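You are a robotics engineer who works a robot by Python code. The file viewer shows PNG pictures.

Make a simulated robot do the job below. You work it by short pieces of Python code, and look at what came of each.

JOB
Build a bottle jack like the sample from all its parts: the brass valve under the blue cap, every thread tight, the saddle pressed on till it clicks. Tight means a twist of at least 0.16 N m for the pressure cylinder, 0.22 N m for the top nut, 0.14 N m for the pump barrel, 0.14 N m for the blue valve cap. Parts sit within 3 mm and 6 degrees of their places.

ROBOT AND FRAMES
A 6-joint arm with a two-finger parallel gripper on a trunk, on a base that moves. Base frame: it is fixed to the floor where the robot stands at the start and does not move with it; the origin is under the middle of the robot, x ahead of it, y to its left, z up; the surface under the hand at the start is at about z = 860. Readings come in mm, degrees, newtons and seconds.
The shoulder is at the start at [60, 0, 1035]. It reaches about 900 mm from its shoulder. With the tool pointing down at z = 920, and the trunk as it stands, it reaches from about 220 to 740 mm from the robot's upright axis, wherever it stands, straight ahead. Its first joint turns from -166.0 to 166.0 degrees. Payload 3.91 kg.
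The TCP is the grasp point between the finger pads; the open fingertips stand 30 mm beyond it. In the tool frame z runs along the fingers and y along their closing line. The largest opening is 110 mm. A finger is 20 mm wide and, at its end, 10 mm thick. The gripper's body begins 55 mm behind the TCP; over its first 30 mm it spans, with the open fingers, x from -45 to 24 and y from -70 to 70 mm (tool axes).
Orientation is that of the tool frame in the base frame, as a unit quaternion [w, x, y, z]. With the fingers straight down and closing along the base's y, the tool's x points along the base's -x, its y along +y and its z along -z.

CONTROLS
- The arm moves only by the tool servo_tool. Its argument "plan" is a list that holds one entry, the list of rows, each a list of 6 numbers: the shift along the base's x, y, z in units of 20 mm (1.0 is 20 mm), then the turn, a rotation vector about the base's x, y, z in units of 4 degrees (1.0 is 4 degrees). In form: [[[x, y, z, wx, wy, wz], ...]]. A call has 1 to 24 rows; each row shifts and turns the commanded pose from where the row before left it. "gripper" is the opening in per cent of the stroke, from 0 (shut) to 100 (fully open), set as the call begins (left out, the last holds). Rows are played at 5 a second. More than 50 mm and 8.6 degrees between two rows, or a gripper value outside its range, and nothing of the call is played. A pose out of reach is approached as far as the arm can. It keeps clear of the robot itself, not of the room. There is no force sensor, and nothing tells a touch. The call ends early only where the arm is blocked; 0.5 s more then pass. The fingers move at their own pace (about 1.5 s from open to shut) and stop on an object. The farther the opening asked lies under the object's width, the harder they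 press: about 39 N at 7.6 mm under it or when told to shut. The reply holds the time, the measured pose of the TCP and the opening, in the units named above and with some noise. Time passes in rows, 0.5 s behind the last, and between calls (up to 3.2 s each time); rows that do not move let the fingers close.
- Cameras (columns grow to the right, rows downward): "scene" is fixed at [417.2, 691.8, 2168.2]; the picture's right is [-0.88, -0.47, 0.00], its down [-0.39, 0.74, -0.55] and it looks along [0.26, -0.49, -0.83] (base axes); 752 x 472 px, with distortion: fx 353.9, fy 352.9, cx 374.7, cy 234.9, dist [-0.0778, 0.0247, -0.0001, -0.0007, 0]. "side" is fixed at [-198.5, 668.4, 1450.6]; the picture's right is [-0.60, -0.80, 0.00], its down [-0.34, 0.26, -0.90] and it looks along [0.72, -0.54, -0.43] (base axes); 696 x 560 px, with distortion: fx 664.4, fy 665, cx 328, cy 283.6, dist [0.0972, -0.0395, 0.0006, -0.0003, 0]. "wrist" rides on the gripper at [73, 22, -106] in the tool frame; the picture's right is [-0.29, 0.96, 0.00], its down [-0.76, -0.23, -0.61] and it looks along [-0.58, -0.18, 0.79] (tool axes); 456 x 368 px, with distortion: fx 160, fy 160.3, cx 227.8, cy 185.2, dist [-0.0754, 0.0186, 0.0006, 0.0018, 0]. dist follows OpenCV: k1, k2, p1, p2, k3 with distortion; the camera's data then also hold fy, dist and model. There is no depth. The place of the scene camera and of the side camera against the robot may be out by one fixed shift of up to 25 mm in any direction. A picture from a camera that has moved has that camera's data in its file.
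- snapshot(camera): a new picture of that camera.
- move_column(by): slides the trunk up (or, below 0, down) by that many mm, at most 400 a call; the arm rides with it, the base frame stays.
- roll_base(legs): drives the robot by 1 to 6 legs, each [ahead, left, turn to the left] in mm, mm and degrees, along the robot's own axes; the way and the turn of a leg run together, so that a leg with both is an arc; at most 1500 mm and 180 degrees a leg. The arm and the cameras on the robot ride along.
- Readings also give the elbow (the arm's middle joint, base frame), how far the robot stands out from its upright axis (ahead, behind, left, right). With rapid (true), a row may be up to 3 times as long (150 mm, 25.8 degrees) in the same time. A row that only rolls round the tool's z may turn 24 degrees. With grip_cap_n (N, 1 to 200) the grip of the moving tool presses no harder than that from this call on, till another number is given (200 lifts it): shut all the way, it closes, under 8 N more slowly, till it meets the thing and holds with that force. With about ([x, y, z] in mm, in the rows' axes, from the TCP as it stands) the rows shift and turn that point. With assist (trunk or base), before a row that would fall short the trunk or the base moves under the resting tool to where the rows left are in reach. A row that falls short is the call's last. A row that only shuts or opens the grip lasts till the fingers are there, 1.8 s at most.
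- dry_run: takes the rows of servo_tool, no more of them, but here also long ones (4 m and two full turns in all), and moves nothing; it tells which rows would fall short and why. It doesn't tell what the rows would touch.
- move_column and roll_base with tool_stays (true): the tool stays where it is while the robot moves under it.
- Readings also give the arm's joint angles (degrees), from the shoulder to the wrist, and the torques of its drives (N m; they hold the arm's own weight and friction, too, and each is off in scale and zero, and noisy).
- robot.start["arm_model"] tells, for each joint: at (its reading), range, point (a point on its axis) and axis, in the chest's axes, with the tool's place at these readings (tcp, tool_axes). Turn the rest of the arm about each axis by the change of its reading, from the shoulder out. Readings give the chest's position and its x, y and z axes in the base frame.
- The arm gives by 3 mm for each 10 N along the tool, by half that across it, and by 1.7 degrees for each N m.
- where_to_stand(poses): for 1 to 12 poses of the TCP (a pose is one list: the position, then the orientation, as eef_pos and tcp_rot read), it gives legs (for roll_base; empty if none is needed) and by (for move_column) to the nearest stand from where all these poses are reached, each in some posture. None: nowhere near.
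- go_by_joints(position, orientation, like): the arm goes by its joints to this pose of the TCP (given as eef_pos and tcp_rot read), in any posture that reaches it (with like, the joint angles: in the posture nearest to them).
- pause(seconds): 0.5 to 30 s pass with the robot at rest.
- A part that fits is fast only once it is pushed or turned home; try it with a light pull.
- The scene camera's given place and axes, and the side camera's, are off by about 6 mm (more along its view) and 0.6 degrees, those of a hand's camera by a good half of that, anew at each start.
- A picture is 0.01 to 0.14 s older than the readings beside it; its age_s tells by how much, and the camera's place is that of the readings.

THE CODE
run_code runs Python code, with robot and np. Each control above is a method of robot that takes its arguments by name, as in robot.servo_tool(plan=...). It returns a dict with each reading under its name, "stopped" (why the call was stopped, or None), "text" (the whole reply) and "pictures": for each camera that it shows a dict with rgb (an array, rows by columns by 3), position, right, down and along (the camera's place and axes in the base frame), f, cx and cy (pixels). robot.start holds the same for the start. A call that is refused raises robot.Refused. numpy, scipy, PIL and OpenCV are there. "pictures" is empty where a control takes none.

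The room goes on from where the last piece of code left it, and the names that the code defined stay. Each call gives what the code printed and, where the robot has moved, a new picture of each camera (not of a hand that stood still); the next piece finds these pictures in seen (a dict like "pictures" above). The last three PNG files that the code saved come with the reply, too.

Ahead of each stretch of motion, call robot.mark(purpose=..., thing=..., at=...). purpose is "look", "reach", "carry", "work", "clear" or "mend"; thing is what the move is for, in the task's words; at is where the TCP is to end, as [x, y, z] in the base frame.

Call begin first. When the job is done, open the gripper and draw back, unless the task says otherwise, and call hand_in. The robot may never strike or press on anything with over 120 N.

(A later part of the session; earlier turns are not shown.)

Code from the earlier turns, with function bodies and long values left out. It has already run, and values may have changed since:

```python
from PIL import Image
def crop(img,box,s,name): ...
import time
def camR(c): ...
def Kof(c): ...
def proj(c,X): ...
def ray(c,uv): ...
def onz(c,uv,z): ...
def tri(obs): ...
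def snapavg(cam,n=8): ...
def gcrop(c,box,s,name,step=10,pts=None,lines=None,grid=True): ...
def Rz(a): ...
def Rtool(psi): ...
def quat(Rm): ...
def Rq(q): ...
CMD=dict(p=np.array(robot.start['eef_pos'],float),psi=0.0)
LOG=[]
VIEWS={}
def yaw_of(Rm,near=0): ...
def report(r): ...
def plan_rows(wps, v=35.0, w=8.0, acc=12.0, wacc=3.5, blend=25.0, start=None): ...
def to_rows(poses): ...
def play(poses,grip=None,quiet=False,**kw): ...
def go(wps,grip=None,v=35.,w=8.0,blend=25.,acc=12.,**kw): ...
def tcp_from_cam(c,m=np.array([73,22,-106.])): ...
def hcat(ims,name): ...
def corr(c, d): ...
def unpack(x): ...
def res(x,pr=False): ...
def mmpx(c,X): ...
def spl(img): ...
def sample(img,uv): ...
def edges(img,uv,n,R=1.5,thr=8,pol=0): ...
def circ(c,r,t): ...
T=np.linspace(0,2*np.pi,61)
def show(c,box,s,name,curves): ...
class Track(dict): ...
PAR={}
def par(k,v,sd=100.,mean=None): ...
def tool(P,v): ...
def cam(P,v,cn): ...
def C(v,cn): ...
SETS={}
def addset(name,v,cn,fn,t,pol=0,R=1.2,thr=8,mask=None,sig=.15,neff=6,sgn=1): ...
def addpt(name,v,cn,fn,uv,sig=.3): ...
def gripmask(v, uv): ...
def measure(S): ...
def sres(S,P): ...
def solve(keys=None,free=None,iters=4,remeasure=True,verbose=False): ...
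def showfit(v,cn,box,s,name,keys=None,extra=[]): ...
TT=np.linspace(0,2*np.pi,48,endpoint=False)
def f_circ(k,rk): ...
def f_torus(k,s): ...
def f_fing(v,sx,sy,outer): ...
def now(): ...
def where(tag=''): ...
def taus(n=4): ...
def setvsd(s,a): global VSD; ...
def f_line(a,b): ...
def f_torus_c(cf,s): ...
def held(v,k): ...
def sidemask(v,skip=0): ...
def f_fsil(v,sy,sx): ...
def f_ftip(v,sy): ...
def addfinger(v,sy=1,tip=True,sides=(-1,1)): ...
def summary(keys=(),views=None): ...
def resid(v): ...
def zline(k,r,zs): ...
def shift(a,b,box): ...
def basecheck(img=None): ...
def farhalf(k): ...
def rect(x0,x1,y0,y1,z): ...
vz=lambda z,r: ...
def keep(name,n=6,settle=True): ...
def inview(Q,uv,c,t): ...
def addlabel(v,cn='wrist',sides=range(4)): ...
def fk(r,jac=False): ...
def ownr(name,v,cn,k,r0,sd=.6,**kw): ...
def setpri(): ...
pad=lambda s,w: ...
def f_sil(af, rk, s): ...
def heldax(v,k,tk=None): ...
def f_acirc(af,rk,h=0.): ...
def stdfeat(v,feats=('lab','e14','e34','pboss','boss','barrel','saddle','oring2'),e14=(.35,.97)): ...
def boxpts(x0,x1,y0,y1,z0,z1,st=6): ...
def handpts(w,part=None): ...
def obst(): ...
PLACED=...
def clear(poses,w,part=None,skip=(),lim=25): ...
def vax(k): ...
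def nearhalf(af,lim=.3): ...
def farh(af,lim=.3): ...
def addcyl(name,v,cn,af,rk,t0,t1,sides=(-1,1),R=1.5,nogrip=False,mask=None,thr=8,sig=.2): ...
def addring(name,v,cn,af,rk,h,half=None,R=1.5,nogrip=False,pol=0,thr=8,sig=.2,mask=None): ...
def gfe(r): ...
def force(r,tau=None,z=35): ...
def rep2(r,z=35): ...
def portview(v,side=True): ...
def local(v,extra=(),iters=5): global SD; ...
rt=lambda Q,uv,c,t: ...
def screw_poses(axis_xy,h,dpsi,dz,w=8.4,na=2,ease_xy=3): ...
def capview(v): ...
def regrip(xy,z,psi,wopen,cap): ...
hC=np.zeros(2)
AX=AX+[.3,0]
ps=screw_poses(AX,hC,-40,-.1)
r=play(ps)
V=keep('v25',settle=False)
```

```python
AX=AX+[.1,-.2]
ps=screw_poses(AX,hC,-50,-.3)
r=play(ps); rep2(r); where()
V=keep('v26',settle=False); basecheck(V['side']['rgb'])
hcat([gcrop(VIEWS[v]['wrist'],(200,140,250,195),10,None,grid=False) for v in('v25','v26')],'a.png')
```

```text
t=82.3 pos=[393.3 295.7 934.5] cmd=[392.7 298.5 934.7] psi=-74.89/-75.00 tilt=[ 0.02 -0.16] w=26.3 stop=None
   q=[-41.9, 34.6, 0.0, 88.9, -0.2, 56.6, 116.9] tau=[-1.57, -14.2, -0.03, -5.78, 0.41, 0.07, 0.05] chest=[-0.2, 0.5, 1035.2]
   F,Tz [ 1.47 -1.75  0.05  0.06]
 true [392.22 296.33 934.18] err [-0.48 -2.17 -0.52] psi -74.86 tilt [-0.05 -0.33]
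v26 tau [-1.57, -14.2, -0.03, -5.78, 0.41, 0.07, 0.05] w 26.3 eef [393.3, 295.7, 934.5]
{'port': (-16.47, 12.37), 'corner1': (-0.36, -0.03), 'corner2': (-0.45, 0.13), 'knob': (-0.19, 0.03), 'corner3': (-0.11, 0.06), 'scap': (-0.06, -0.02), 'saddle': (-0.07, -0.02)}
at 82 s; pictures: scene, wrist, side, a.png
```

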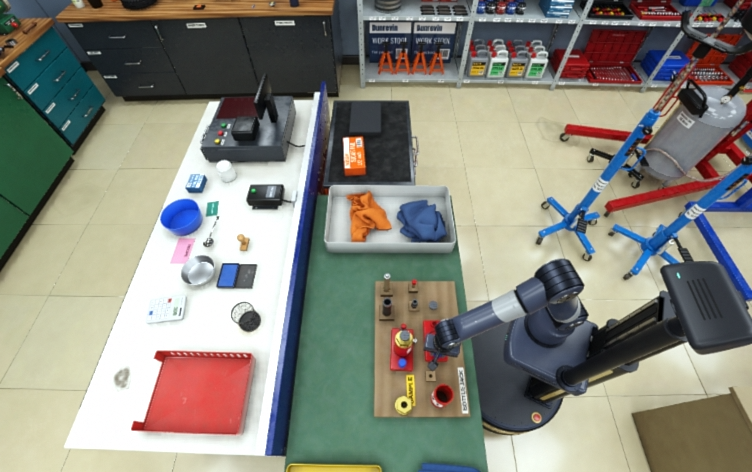

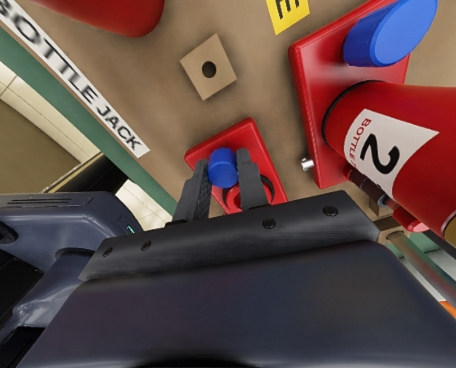

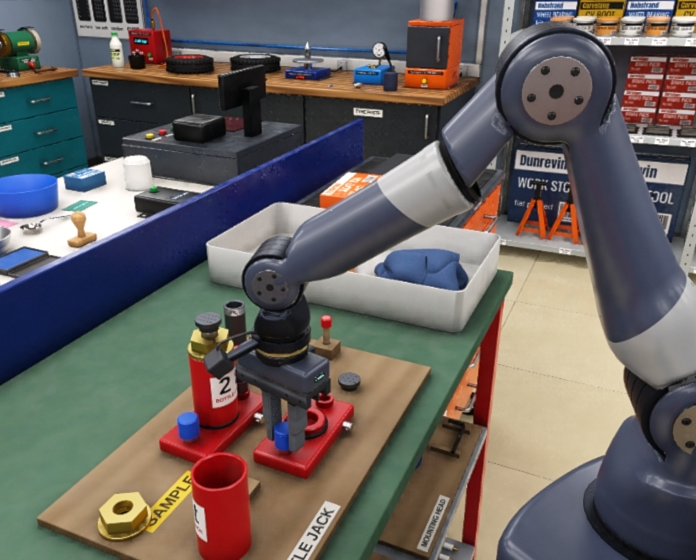

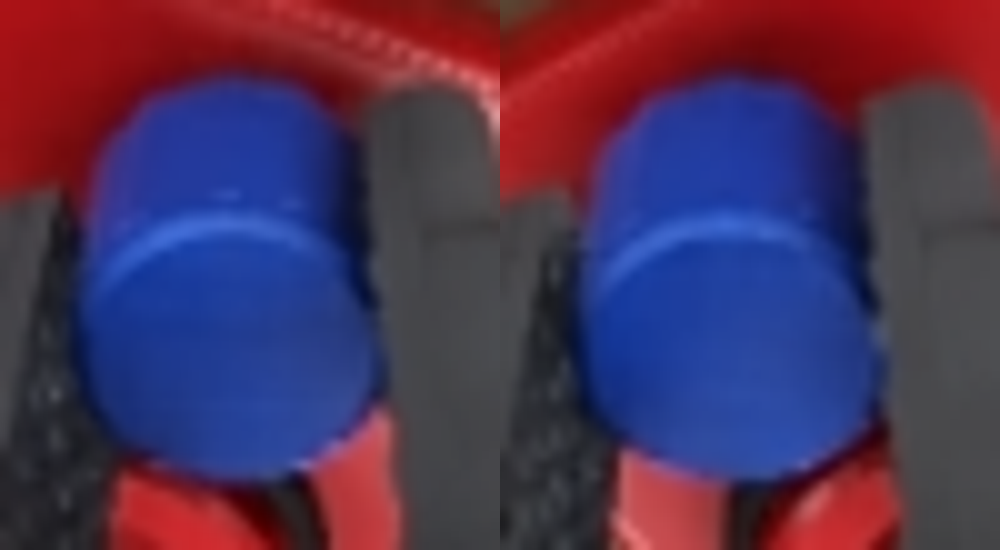

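```python
AX=AX+[-.2,-.25]
ps=screw_poses(AX,hC,-52,-.5)
r=play(ps); rep2(r); where()
V=keep('v27',settle=False); basecheck(V['side']['rgb']); capview('v27')
hcat([gcrop(VIEWS[v]['wrist'],(200,140,250,195),10,None,grid=False) for v in('v26','v27')],'a.png')
```

```text
t=84.2 pos=[391.  297.1 935.6] cmd=[392.5  298.25 934.2 ] psi=-126.77/-127.00 tilt=[-0.1  -0.31] w=26.3 stop=None
   q=[-42.0, 34.6, 0.0, 88.9, -0.2, 56.7, 169.1] tau=[-1.17, -13.75, 0.34, -5.95, 0.39, -0.53, 0.03] chest=[-0.5, 0.4, 1035.3]
   F,Tz [-0.48 -3.15  2.44  0.05]
 true [391.48 299.41 934.69] err [-1.02  1.16  0.49] psi -126.95 tilt [-0.1  -0.42]
v27 tau [-1.17, -13.75, 0.34, -5.95, 0.39, -0.53, 0.03] w 26.3 eef [391.0, 297.1, 935.6]
{'port': (5.22, 4.43), 'corner1': (-0.36, -0.02), 'corner2': (-0.53, 0.18), 'knob': (-0.24, 0.07), 'corner3': (-0.12, 0.08), 'scap': (-0.09, -0.01), 'saddle': (-0.12, -0.05)}
h_capv27 [ 0.34 -0.61 10.34] [0.25 0.12 0.46]
v27 fit [391.58 298.35 934.51] fit-cmd [-0.92  0.1   0.31] dpsi 0.03 tilt [ 0.04 -0.25] cam-cmd [-0.96  1.17  0.44] eef-cmd [-1.5  -1.15  1.4 ]
cap top [391.3  298.94 924.16] axis-port [-0.52  0.01]
at 84 s; pictures: scene, wrist, side, a.png
```

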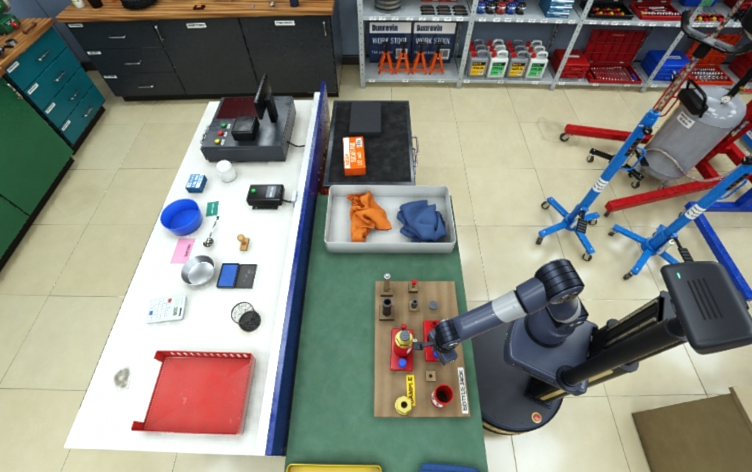

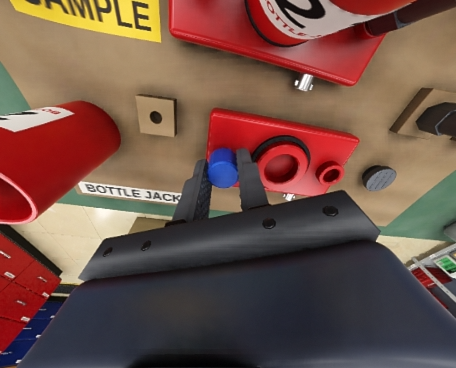

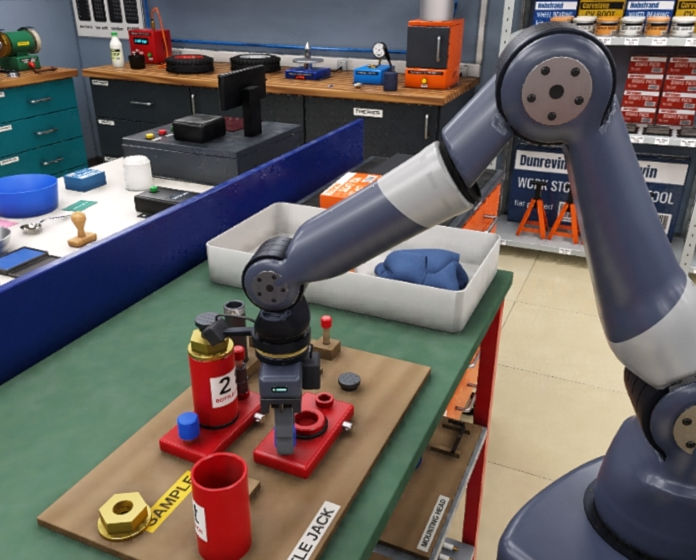

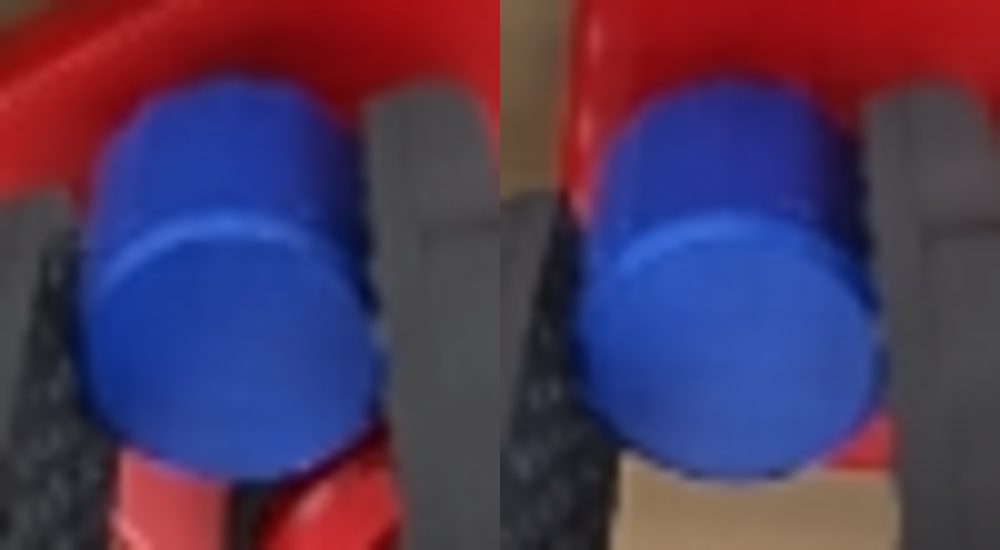

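```python
par('s_cap2',PAR['s_cap'],3); ks=[]
for vv,cn in(('v0','side'),('v19','wrist'),('v22','wrist'),('v14','wrist'),('v25','wrist')):
    if 'pose_'+vv not in PAR: capview(vv)
    addcyl('scap2',vv,cn,vax('s_cap2'),'cap_R',3,22); addring('scap2_b',vv,cn,vax('s_cap2'),'cap_rb','cap_H','near'); addring('scap2_t',vv,cn,vax('s_cap2'),'cap_r',0.,'far')
SD=solve([k for k in SETS if k[0].startswith('scap2')],free={'s_cap2'},iters=5); print(PAR['s_cap2'],SD)
for vv in('v19','v22','v25'):
    k='mycap'+vv; par(k,np.r_[PAR['port'][:2]+[.3,.3],926],[.3,.3,3])
    addring(k+'_b',vv,'side',vax(k),'cap_rb','cap_H','near',R=2); addring(k+'_t',vv,'side',vax(k),'cap_r',0.,'far',R=2,mask=lambda Q,uv,c,t:abs(uv[:,0]-285)<6)
    SD=solve([q for q in SETS if q[0].startswith(k)],free={k},iters=5); print(vv,PAR[k],SD)
hcat([showfit('v25','side',(265,410,305,465),12,None),showfit('v0','side',(168,400,208,455),12,None),showfit('v22','wrist',(345,78,425,140),8,None)],'a.png')
```

```text
h_capv25 [ 0.78 -0.45  9.85] [0.24 0.11 0.45]
v25 fit [393.35 298.98 935.2 ] fit-cmd [0.75 0.28 0.2 ] dpsi -0.19 tilt [-0.04 -0.38] cam-cmd [ 1.94 -0.28  0.23] eef-cmd [0.5 0.5 1.1]
cap top [392.45 298.84 925.35] axis-port [ 0.61 -0.14]
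[487.26 384.61 924.77] {'s_cap2': array([0.07, 0.03, 0.07])}
v19 [392.12 299.1  928.39] {'mycapv19': array([0.28, 0.24, 0.27])}
v22 [392.14 299.15 926.95] {'mycapv22': array([0.28, 0.24, 0.28])}
v25 [392.11 299.1  926.15] {'mycapv25': array([0.27, 0.24, 0.27])}
at 84 s; pictures: a.png
```

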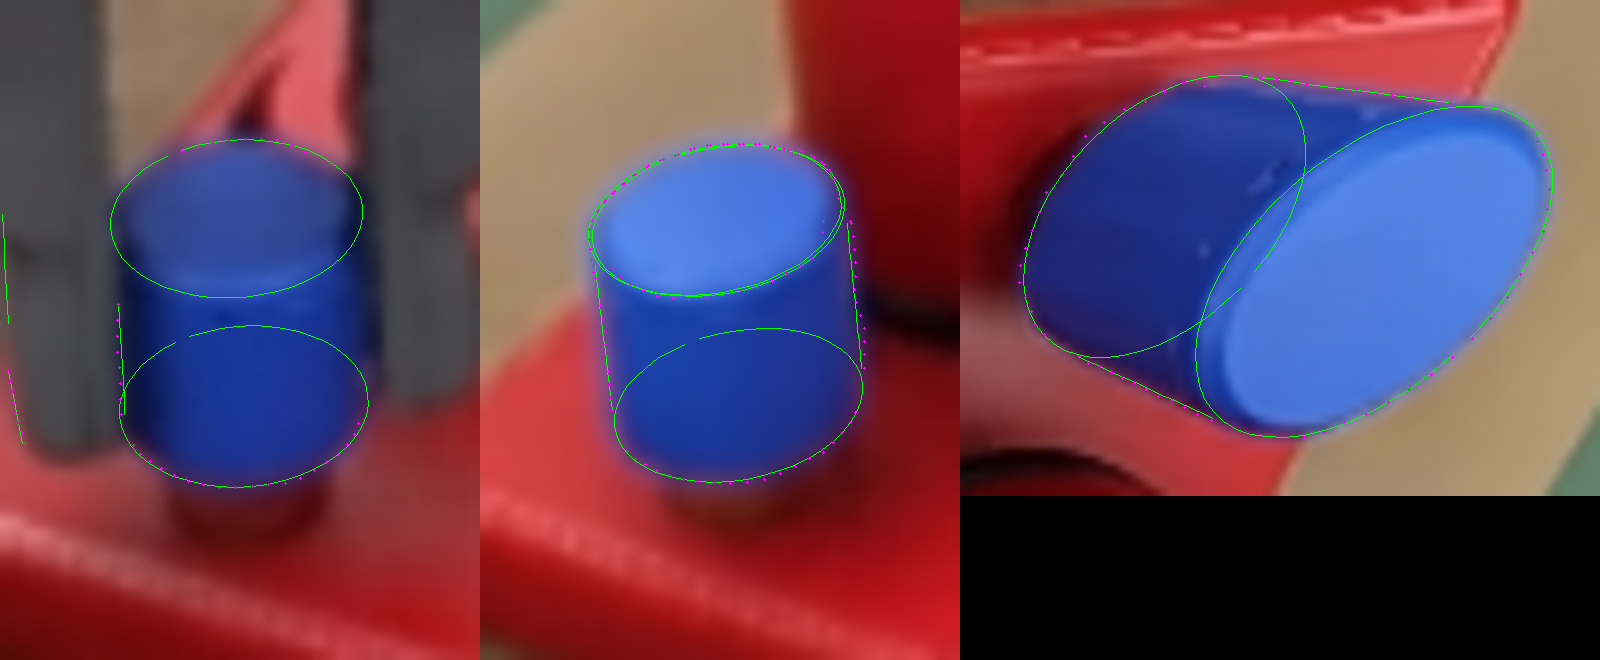

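```python
AX=np.array([392.4,298.4])
r=regrip(AX,935.4,200,35,14); rep2(r)
ps=screw_poses(AX,hC,-150,-.9)
r=play(ps); rep2(r); where()
V=keep('v28',settle=False); basecheck(V['side']['rgb'])
hcat([gcrop(VIEWS[v]['wrist'],(200,140,250,195),10,None,grid=False) for v in('v27','v28')],'a.png')
```

```text
t=89.9 pos=[391.1 297.9 935.7] cmd=[392.4 298.4 935.4] psi=200.04/200.00 tilt=[-0.23 -0.04] w=26.2 stop=None
   q=[-41.9, 34.6, 0.0, 88.8, 0.1, 56.7, -158.3] tau=[0.98, -14.3, -0.28, -6.87, -0.21, -0.3, -0.08] chest=[-0.6, 0.7, 1035.2]
   F,Tz [-2.1  -0.22 -0.27 -0.03]
t=94.0 pos=[392.2 299.2 934.7] cmd=[392.4 298.4 934.5] psi=50.31/50.00 tilt=[0.01 0.26] w=26.2 stop=None
   q=[-41.8, 34.6, 0.0, 89.0, 0.3, 56.2, -8.6] tau=[1.15, -14.41, 0.15, -5.47, -0.25, 0.36, 0.03] chest=[-0.3, 0.9, 1035.2]
   F,Tz [-0.26  1.99 -0.84  0.07]
 true [394.06 298.88 933.77] err [ 1.66  0.48 -0.73] psi 50.36 tilt [0.1  0.16]
v28 tau [1.15, -14.41, 0.15, -5.47, -0.25, 0.36, 0.03] w 26.2 eef [392.2, 299.2, 934.7]
{'port': (5.63, 5.19), 'corner1': (-0.36, -0.06), 'corner2': (-0.52, 0.12), 'knob': (-0.25, 0.06), 'corner3': (-0.11, 0.08), 'scap': (-0.09, -0.01), 'saddle': (-0.07, -0.03)}
at 94 s; pictures: scene, wrist, side, a.png
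```

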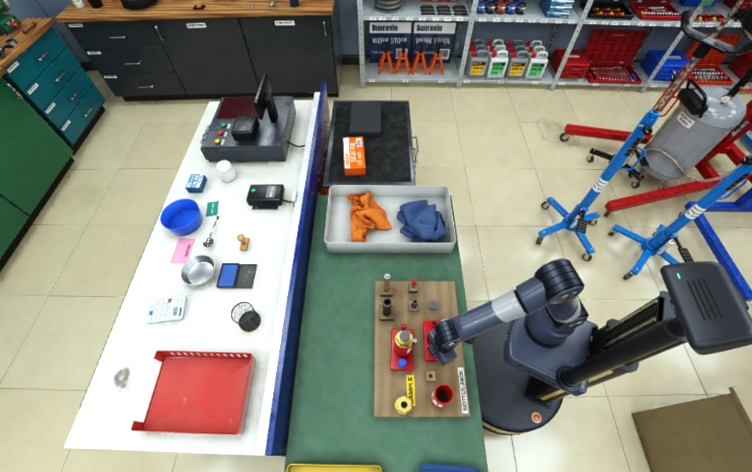

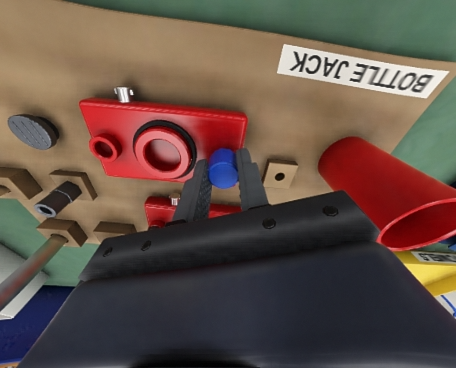

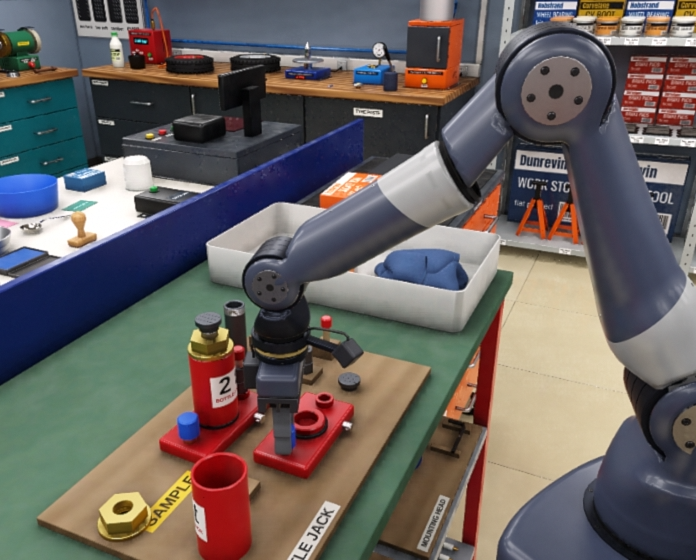

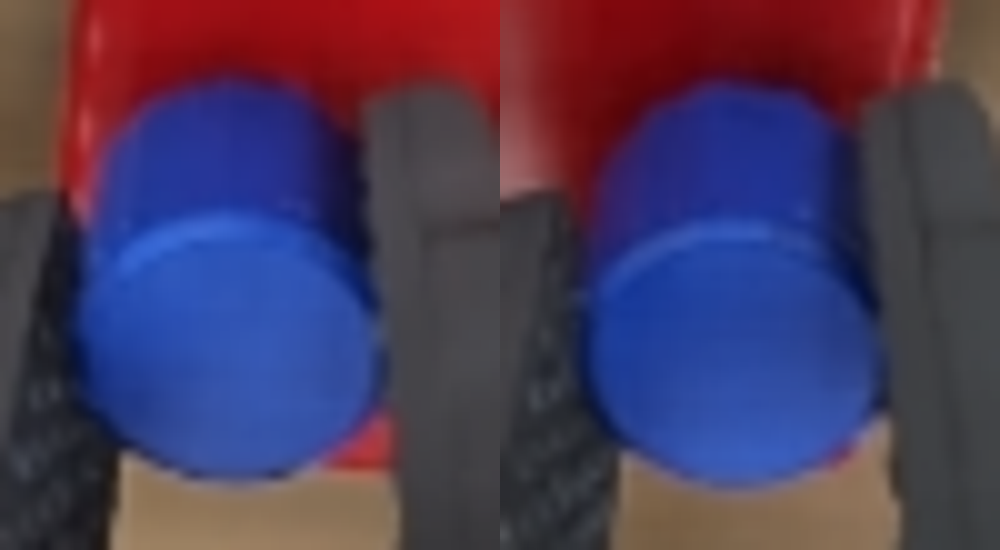

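```python
def mycapz(vv):
    k='mycap'+vv; par(k,np.r_[PAR['port'][:2]+[.3,.3],925.5],[.3,.3,3])
    addring(k+'_b',vv,'side',vax(k),'cap_rb','cap_H','near',R=2); addring(k+'_t',vv,'side',vax(k),'cap_r',0.,'far',R=2,mask=lambda Q,uv,c,t:abs(uv[:,0]-285)<6)
    ks=[q for q in SETS if q[0].startswith(k)]; solve(ks,free={k},iters=5); print(vv,PAR[k]); [SETS.pop(q) for q in ks]
ps=screw_poses(AX,hC,-75,-.5)
r=play(ps); rep2(r); where()
V=keep('v29',settle=False); basecheck(V['side']['rgb']); mycapz('v29')
hcat([gcrop(VIEWS[v]['wrist'],(200,140,250,195),10,None,grid=False) for v in('v28','v29')],'a.png')
```

```text
t=96.9 pos=[392.  298.9 934.4] cmd=[392.4 298.4 934. ] psi=-24.71/-25.00 tilt=[0. 0.] w=26.0 stop=None
   q=[-41.9, 34.7, 0.0, 89.0, 0.0, 56.4, 66.6] tau=[0.34, -13.57, -0.02, -4.67, -0.04, 0.16, 0.01] chest=[-0.4, 0.7, 1035.3]
   F,Tz [0.05 0.57 2.11 0.05]
 true [393.64 298.53 934.09] err [1.24 0.13 0.09] psi -24.65 tilt [ 0.02 -0.15]
v29 tau [0.34, -13.57, -0.02, -4.67, -0.04, 0.16, 0.01] w 26.0 eef [392.0, 298.9, 934.4]
{'port': (28.43, 12.2), 'corner1': (-0.36, -0.09), 'corner2': (-0.54, 0.22), 'knob': (-0.18, 0.06), 'corner3': (-0.12, 0.05), 'scap': (-0.08, -0.03), 'saddle': (-0.06, -0.03)}
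v29 [392.17 299.22 924.9 ]
at 97 s; pictures: scene, wrist, side, a.png
```

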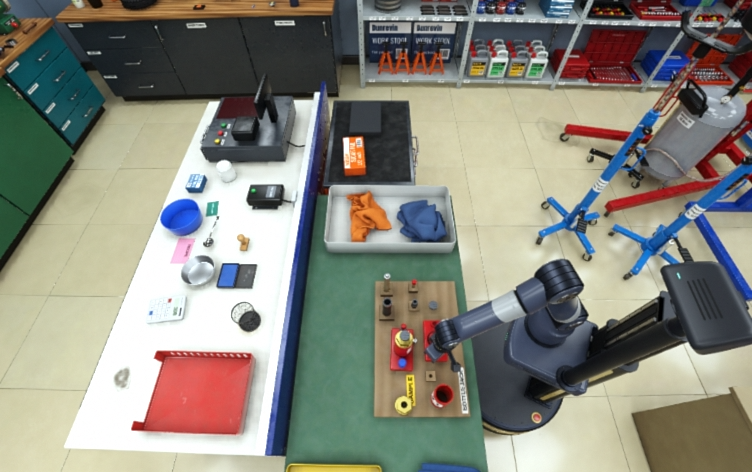

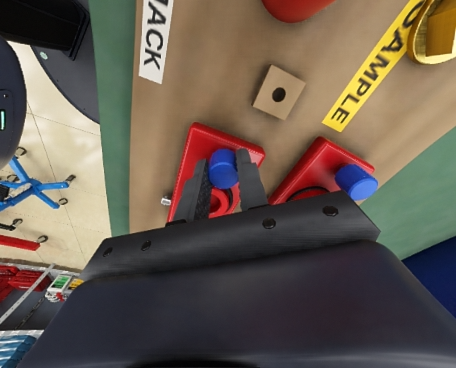

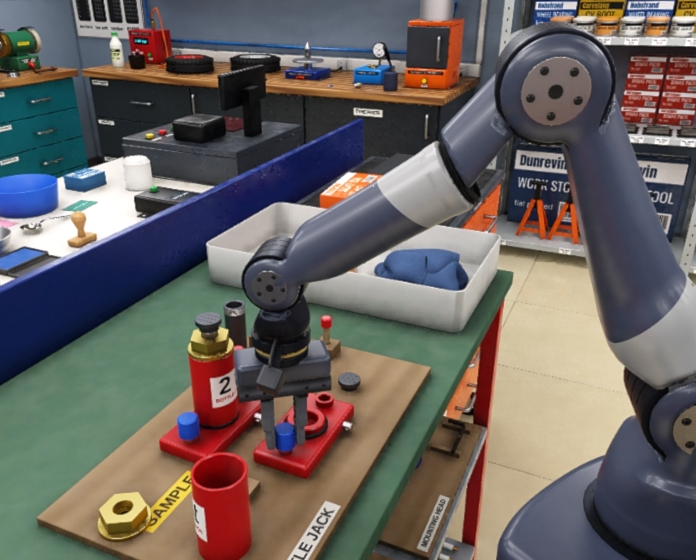

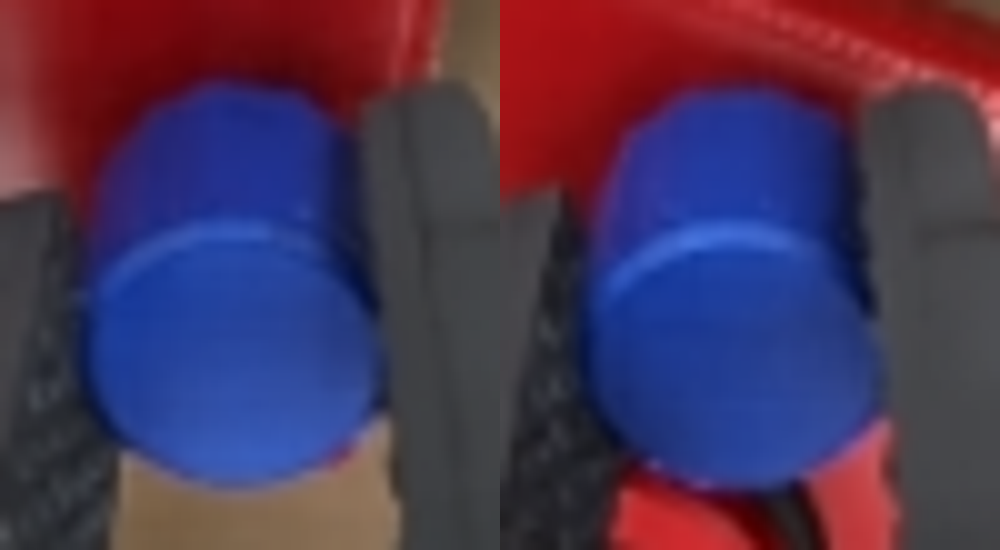

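```python
def unwrap(v,af,R,t0,t1,cn='wrist',half=80,ch=None,s=4):
    c=C(v,cn); a,u=af(PAR); d=c['position']-a; a0=np.arctan2(d[1],d[0])
    th=a0+np.radians(np.arange(-half,half+.1,1.)); t=np.linspace(t0,t1,40)
    Q=a+t[:,None,None]*u+R*np.stack([np.cos(th),np.sin(th),0*th],1)[None]
    im=sample(c['rgb'],proj(c,Q.reshape(-1,3)).reshape(len(t),len(th),2))
    return im
rows=[]
for v in('v19','v21','v22','v23','v24','v25','v26','v27','v28','v29'):
    g=VIEWS[v]['wrist']['rgb'][142:172,206:242].astype(float); b=g[...,2]-g[...,0]*.3
    im=np.clip((b-90)*3,0,255).astype(np.uint8)
    rows.append(Image.fromarray(im).resize((36*9,30*9),Image.BICUBIC).convert('RGB'))
o=Image.new('RGB',(324*5,270*2))
for i,im in enumerate(rows): o.paste(im,(324*(i%5),270*(i//5)))
o.save('a.png')
hcat([gcrop(VIEWS['v26']['wrist'],(335,0,445,75),8,None,grid=False),gcrop(VIEWS['v20']['wrist'],(200,140,250,195),10,None,grid=False)],'b.png')
for L in LOG[-14:]: print(L['cmd'][3],L['r']['joint angles'][0],L['r']['joint angles'][4],L['r']['joint angles'][6],round(yaw_of(Rq(L['r']['tcp_rot']),L['cmd'][3])-L['cmd'][3],2),L['r']['joint torques'][6],L['r']['gripper_width'])
```

```text
205.0 -41.8 0.1 -163.2 0.07 0.0 26.2
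15.0 -42.0 0.0 26.9 0.06 0.05 26.2
-55.0 -42.0 0.0 97.0 -0.03 0.03 26.2
-125.0 -41.9 0.2 166.9 -0.23 0.01 25.7
105.0 -42.0 -0.1 -63.1 0.11 -0.04 35.1
105.0 -42.1 -0.1 -63.1 0.11 -0.09 26.3
15.0 -41.9 -0.1 27.0 0.06 0.05 26.3
-25.0 -41.9 -0.2 67.2 -0.18 -0.02 26.3
-75.0 -41.9 -0.2 116.9 0.11 0.05 26.3
-127.0 -42.0 -0.2 169.1 0.23 0.03 26.3
200.0 -42.0 -0.2 -157.9 0.04 0.06 35.5
200.0 -41.9 0.1 -158.3 0.04 -0.08 26.2
50.0 -41.8 0.3 -8.6 0.31 0.03 26.2
-25.0 -41.9 0.0 66.6 0.29 0.01 26.0
at 97 s; pictures: a.png, b.png
```

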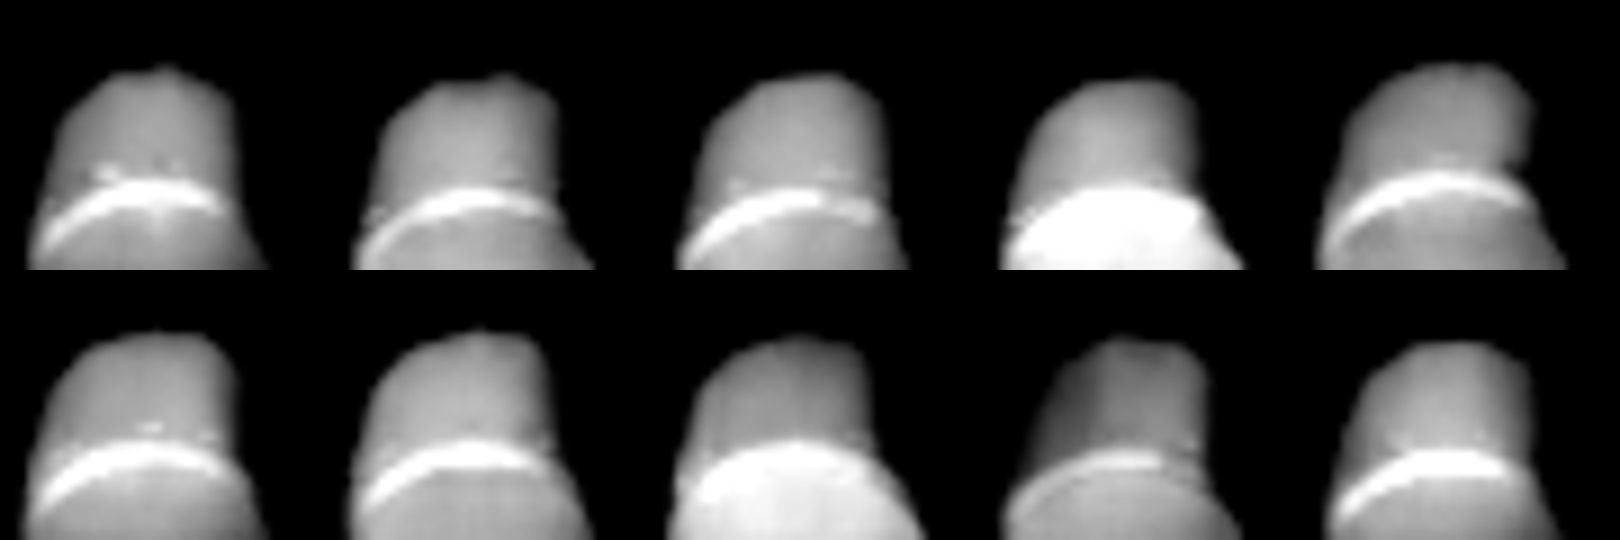

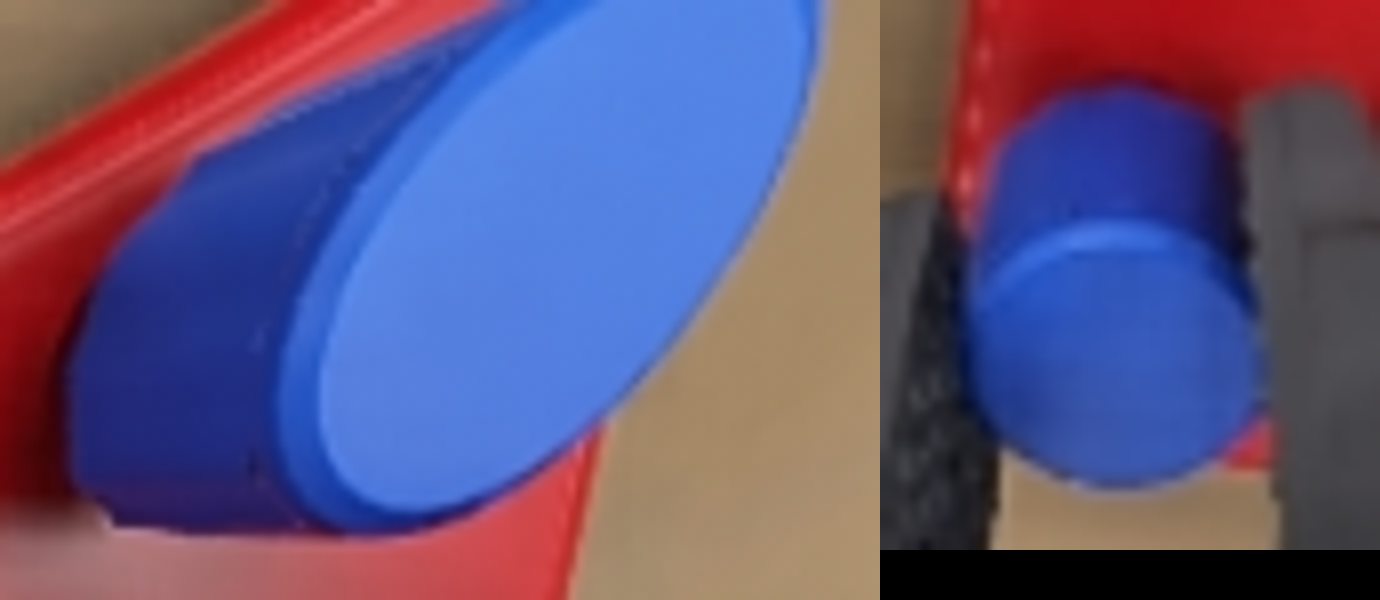

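```python
ps=screw_poses(AX,hC,-40,-.1)
r=play(ps,grip=0,grip_cap_n=22); rep2(r); where()
V=keep('v30',settle=False); basecheck(V['side']['rgb']); mycapz('v30')
hcat([gcrop(VIEWS[v]['wrist'],(200,140,250,195),10,None,grid=False) for v in('v29','v30')],'a.png')
```

```text
t=98.5 pos=[392.2 298.4 933.9] cmd=[392.4 298.4 933.9] psi=-64.27/-65.00 tilt=[-0.06 -0.1 ] w=26.0 stop=None
   q=[-41.9, 34.7, 0.0, 89.0, 0.0, 56.4, 106.1] tau=[0.33, -13.1, -0.05, -4.96, 0.1, 0.17, 0.42] chest=[-0.4, 0.7, 1035.3]
   F,Tz [-0.07  0.6   2.4   0.44]
 true [392.93 298.57 933.76] err [ 0.53  0.17 -0.14] psi -64.11 tilt [-0.07 -0.1 ]
v30 tau [0.33, -13.1, -0.05, -4.96, 0.1, 0.17, 0.42] w 26.0 eef [392.2, 298.4, 933.9]
{'port': (-19.51, 11.27), 'corner1': (-0.32, -0.04), 'corner2': (-0.53, 0.18), 'knob': (-0.17, 0.04), 'corner3': (-0.09, 0.06), 'scap': (-0.06, -0.01), 'saddle': (-0.07, -0.05)}
v30 [392.08 299.1  924.75]
at 99 s; pictures: scene, wrist, side, a.png
```

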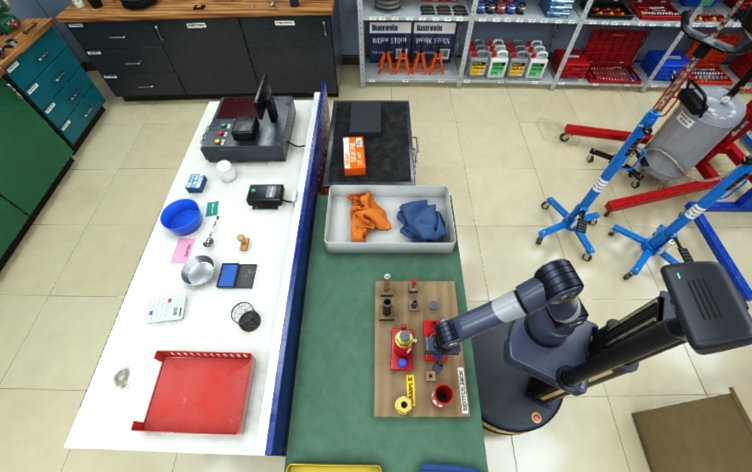

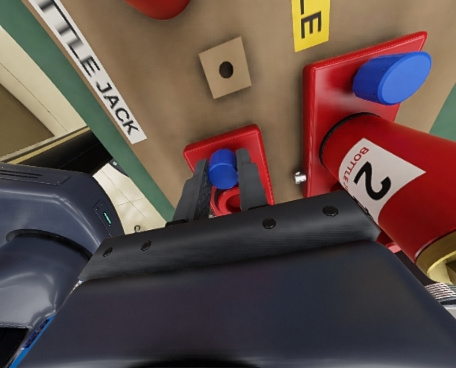

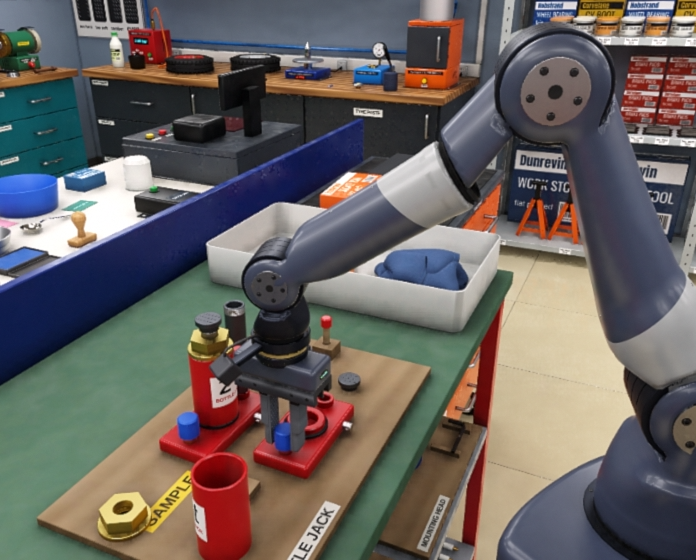

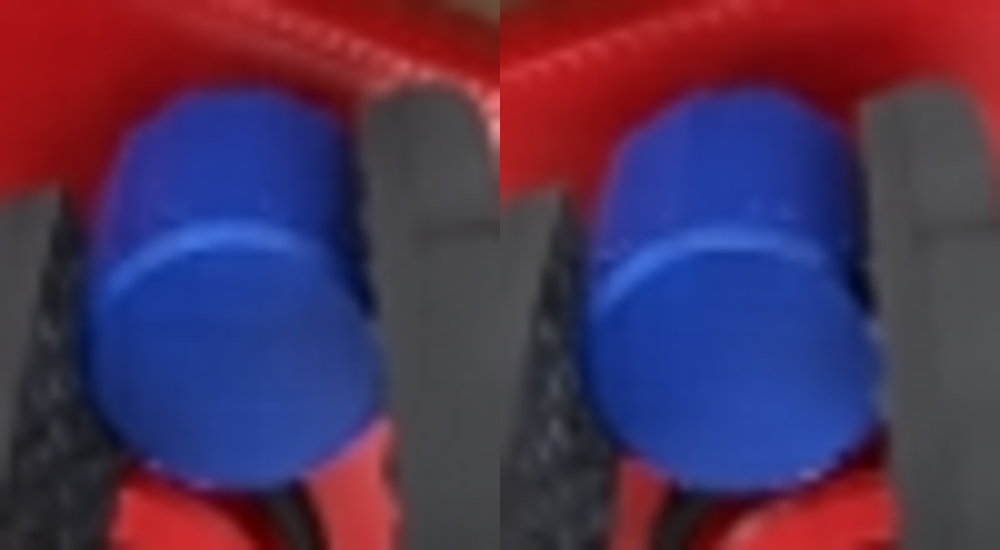

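```python
PLACED.pop('valve'); PLACED['mycap']=(*PAR['port'][:2],14,926)
x,y=CMD['p'][:2]
rel=np.array([(x,y,934.2,-64.5),(x,y,934.5,-64.5),(x,y,942,-64.5),(x,y,957,-64.5)])
bx,by=PAR['barrel'][:2]+[.5,0]; print(PAR['barrel'])
ps=plan_rows([(x+4,y-4,978,-50),(470,210,1000,70),(bx,by,990,180),(bx,by,962,187)],w=17,blend=30,start=rel[-1])
print(len(ps)); clear(np.vstack([rel,ps]),34,skip=('mycap','port'))
robot.mark(purpose='clear',thing='blue valve cap',at=[x,y,957])
r=play(rel,grip=34,quiet=True)
robot.mark(purpose='reach',thing='pump barrel',at=[bx,by,928])
r=play(ps,rapid=True)
V=keep('v31'); c=C('v31','wrist')
gcrop(V['wrist'],(130,80,330,230),6,'a.png',grid=False,lines=[proj(c,circ(PAR['barrel'],r_,T)) for r_ in(5.9,10)])
basecheck(V['side']['rgb']); mycapz('v31')
```

```text
[542.31 160.97 918.87]
17
clearance {('fing', 'boss'): (24.0, [392.0, 298.0, 934.0, -65.0]), ('fing', 'oring'): (20.0, [392.0, 298.0, 934.0, -65.0]), ('fing', 'barrel'): (14.3, [543.0, 161.0, 962.0, 187.0])}
t=103.6 pos=[542.3 160.9 962.6] cmd=[542.81 160.97 962.  ] psi=187.22/187.00 tilt=[-0.11 -0.12] w=34.0 stop=None
   q=[-18.4, 40.3, 0.0, 73.5, 0.0, 66.3, -168.8] tau=[-0.49, -16.71, 0.22, -6.44, -0.09, -0.06, 0.05] chest=[-0.0, 0.4, 1035.2]
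v31 tau [0.04, -17.07, -0.05, -6.4, -0.06, 0.04, 0.07] w 34.0 eef [542.2, 160.8, 962.8]
{'port': (28.49, 10.81), 'corner1': (-0.38, -0.07), 'corner2': (-0.55, 0.07), 'knob': (-0.23, 0.15), 'corner3': (0.15, 0.29), 'scap': (-0.03, 0.01), 'saddle': (-0.23, -0.0)}
v31 [392.16 299.23 925.14]
at 104 s; pictures: scene, wrist, side, a.png
```

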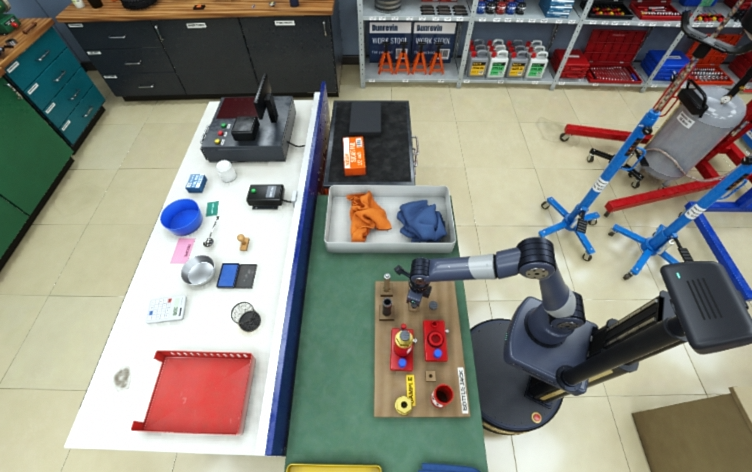

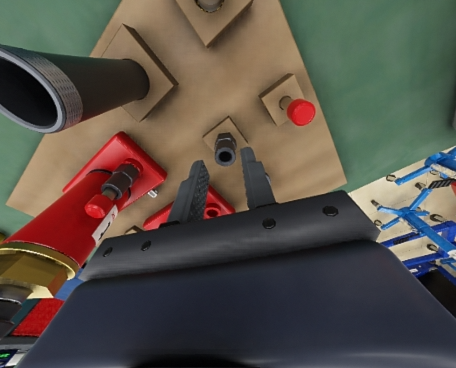

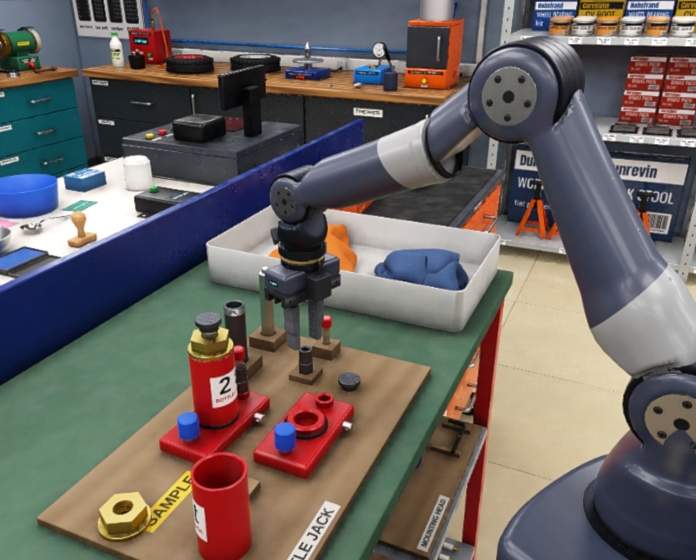

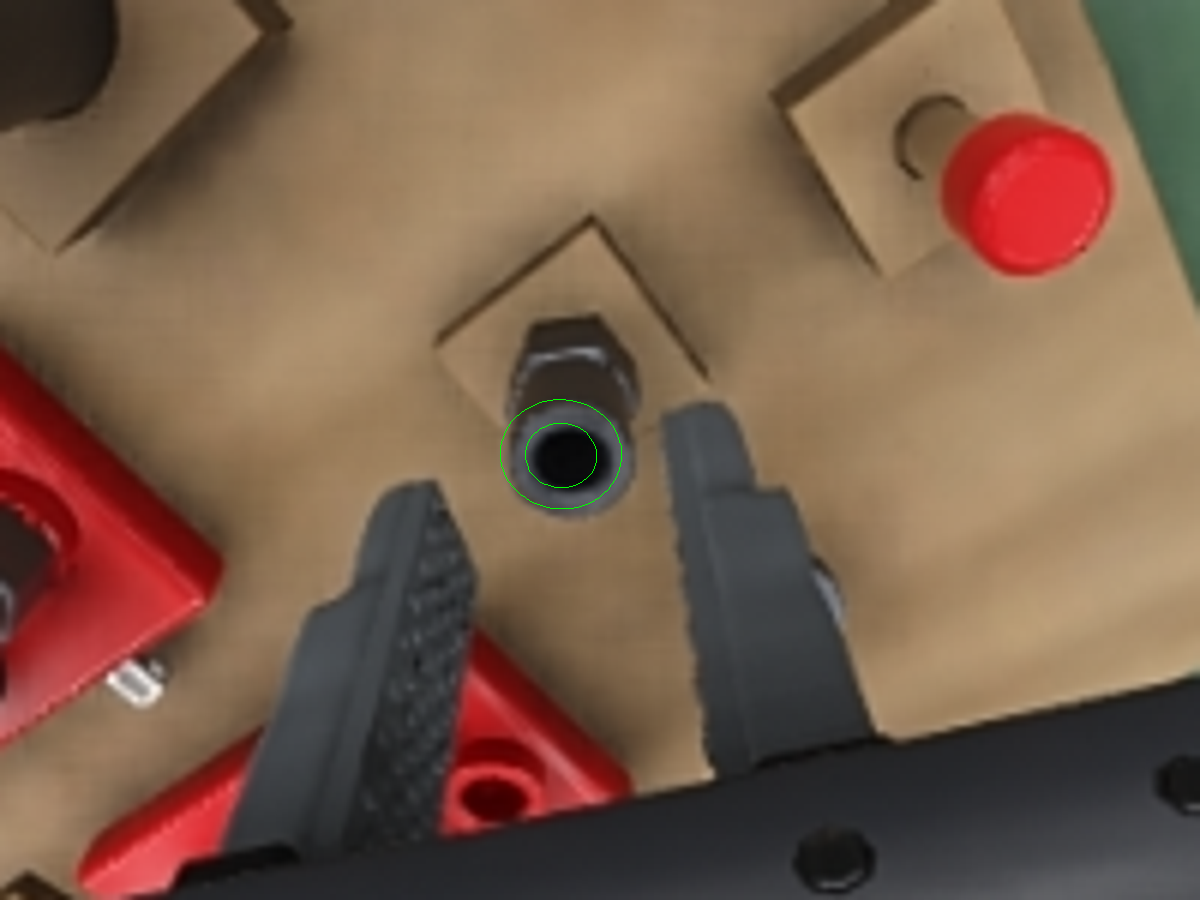

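```python
v='v31'; tool(PAR,v)
# later cap views saw a base that had crept by about half a millimetre: keep them out of the common fit
for k in [k for k in SETS if k[1] in('v18','v19','v20','v21','v22','v23','v24','v25','v27') and k[0] in('pboss_i','boss_i','oring_o')]+[k for k in SETS if k[0].startswith('mycap')]: SETS.pop(k)
ownr('barrel_i',v,'wrist','barrel',6.1,.3,pol=1,R=2,sig=.2); S=ownr('barrel_o',v,'wrist','barrel',10,.3,R=2,sig=.3)
par('barrel_R',10,.3)
for vv,cn in(('v0','side'),('v5','wrist'),('v7','wrist'),('v11','wrist')): addcyl('barrel',vv,cn,vax('barrel'),'barrel_R',4,20)
addset('edge12',v,'wrist',f_line('c1','c2'),np.linspace(.02,.8,40),R=2,mask=inview); addset('edge14',v,'wrist',f_line('c1','c4'),np.linspace(.01,.15,14),R=2)
addset('edge23',v,'wrist',f_line('c3','c2'),np.r_[np.linspace(.05,.6,25),np.linspace(.82,.88,8)],R=2,mask=inview)
addset('cyl_i',v,'wrist',f_circ('cyl','cyl_ri'),TT,pol=1,R=2,sig=.5)
par('cyl_R',15,.5)
for vv,cn,t0,t1 in(('v31','wrist',25,90),('v0','wrist',15,90),('v11','wrist',15,90),('v0','side',12,28)): addcyl('cyl',vv,cn,vax('cyl'),'cyl_R',t0,t1,R=2,sig=.3)
par('pl_R',9,.5); par('pl_r',5.3,.5); par('pl_H',16,2); par('pl_rt',8.7,.5)
for vv,cn in(('v31','wrist'),('v0','side'),('v1','wrist')):
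    addcyl('plh',vv,cn,vax('plunger'),'pl_R',3,12,R=2); addring('plt',vv,cn,vax('plunger'),'pl_rt',0.,'far',R=2)
    if vv!='v1': addring('plb',vv,cn,vax('plunger'),'pl_rt','pl_H','near',R=2)
SETS.pop(('plunger','v0','side')); SETS.pop(('plunger','v1','wrist'))
addfinger(v,sy=-1)
setpri(); t0=time.time(); SD=solve(iters=5); print(time.time()-t0)
summary(['barrel','barrel_R','plunger','pl_R','pl_H','cyl','cyl_R','pboss','boss','wrist','dm','zb'],['v31']); resid(v)
p,Rt=tool(PAR,v); print('barrel in tool',Rt.T@(PAR['barrel']-p),PAR['barrel']-p)
showfit(v,'wrist',(0,0,400,230),4,'a.png'); showfit('v0','side',(215,290,345,390),9,'b.png')
```

```text
30.08476948738098
barrel [542.29 160.58 918.82] [0.2  0.18 0.35]
barrel_R [10.26] [0.04]
plunger [576.7   94.11 936.68] [0.25 0.23 0.43]
pl_R [8.7] [0.05]
pl_H [13.84] [0.42]
cyl [621.56 235.22 987.29] [0.22 0.22 0.37]
cyl_R [15.78] [0.06]
pboss [444.85 197.52 899.69] [0.15 0.14 0.35]
boss [418.08 248.28 901.17] [0.13 0.13 0.35]
wrist [ 3.06 -1.82  6.86 -0.03 -0.37  0.06] [0.15 0.23 0.29 0.03 0.03 0.04]
dm [-0.12  0.07  0.05] [0.12 0.12 0.29]
zb [869.8] [0.34]
v31 fit [542.71 161.54 962.62] fit-cmd [-0.1   0.57  0.62] dpsi 0.05 tilt [-0.25 -0.08] cam-cmd [-1.21 -0.58  0.62] eef-cmd [-0.61 -0.17  0.8 ]
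('barrel_i', 'v31', 'wrist') 48 -0.05 0.31 | ('barrel_o', 'v31', 'wrist') 48 -0.14 0.46 | ('edge12', 'v31', 'wrist') 36 0.06 0.11 | ('edge14', 'v31', 'wrist') 0 [] | ('edge23', 'v31', 'wrist') 24 0.08 0.90 | ('cyl_i', 'v31', 'wrist') 13 -0.03 0.22 | ('cyl_s-1', 'v31', 'wrist') 12 0.18 0.19 | ('cyl_s1', 'v31', 'wrist') 12 -0.06 0.22 | ('plh_s-1', 'v31', 'wrist') 12 0.01 0.20 | ('plh_s1', 'v31', 'wrist') 12 -0.06 0.13 | ('plt', 'v31', 'wrist') 19 -0.04 0.08 | ('plb', 'v31', 'wrist') 19 -0.01 0.12 | ('fsil-1-1', 'v31', 'side') 7 -0.26 0.32 | ('fsil-11', 'v31', 'side') 8 -0.06 0.05 | ('ftip-1', 'v31', 'side') 8 0.05 0.07 | 
barrel in tool [-0.34  0.87 43.8 ] [ -0.42  -0.96 -43.8 ]
at 104 s; pictures: a.png, b.png
```

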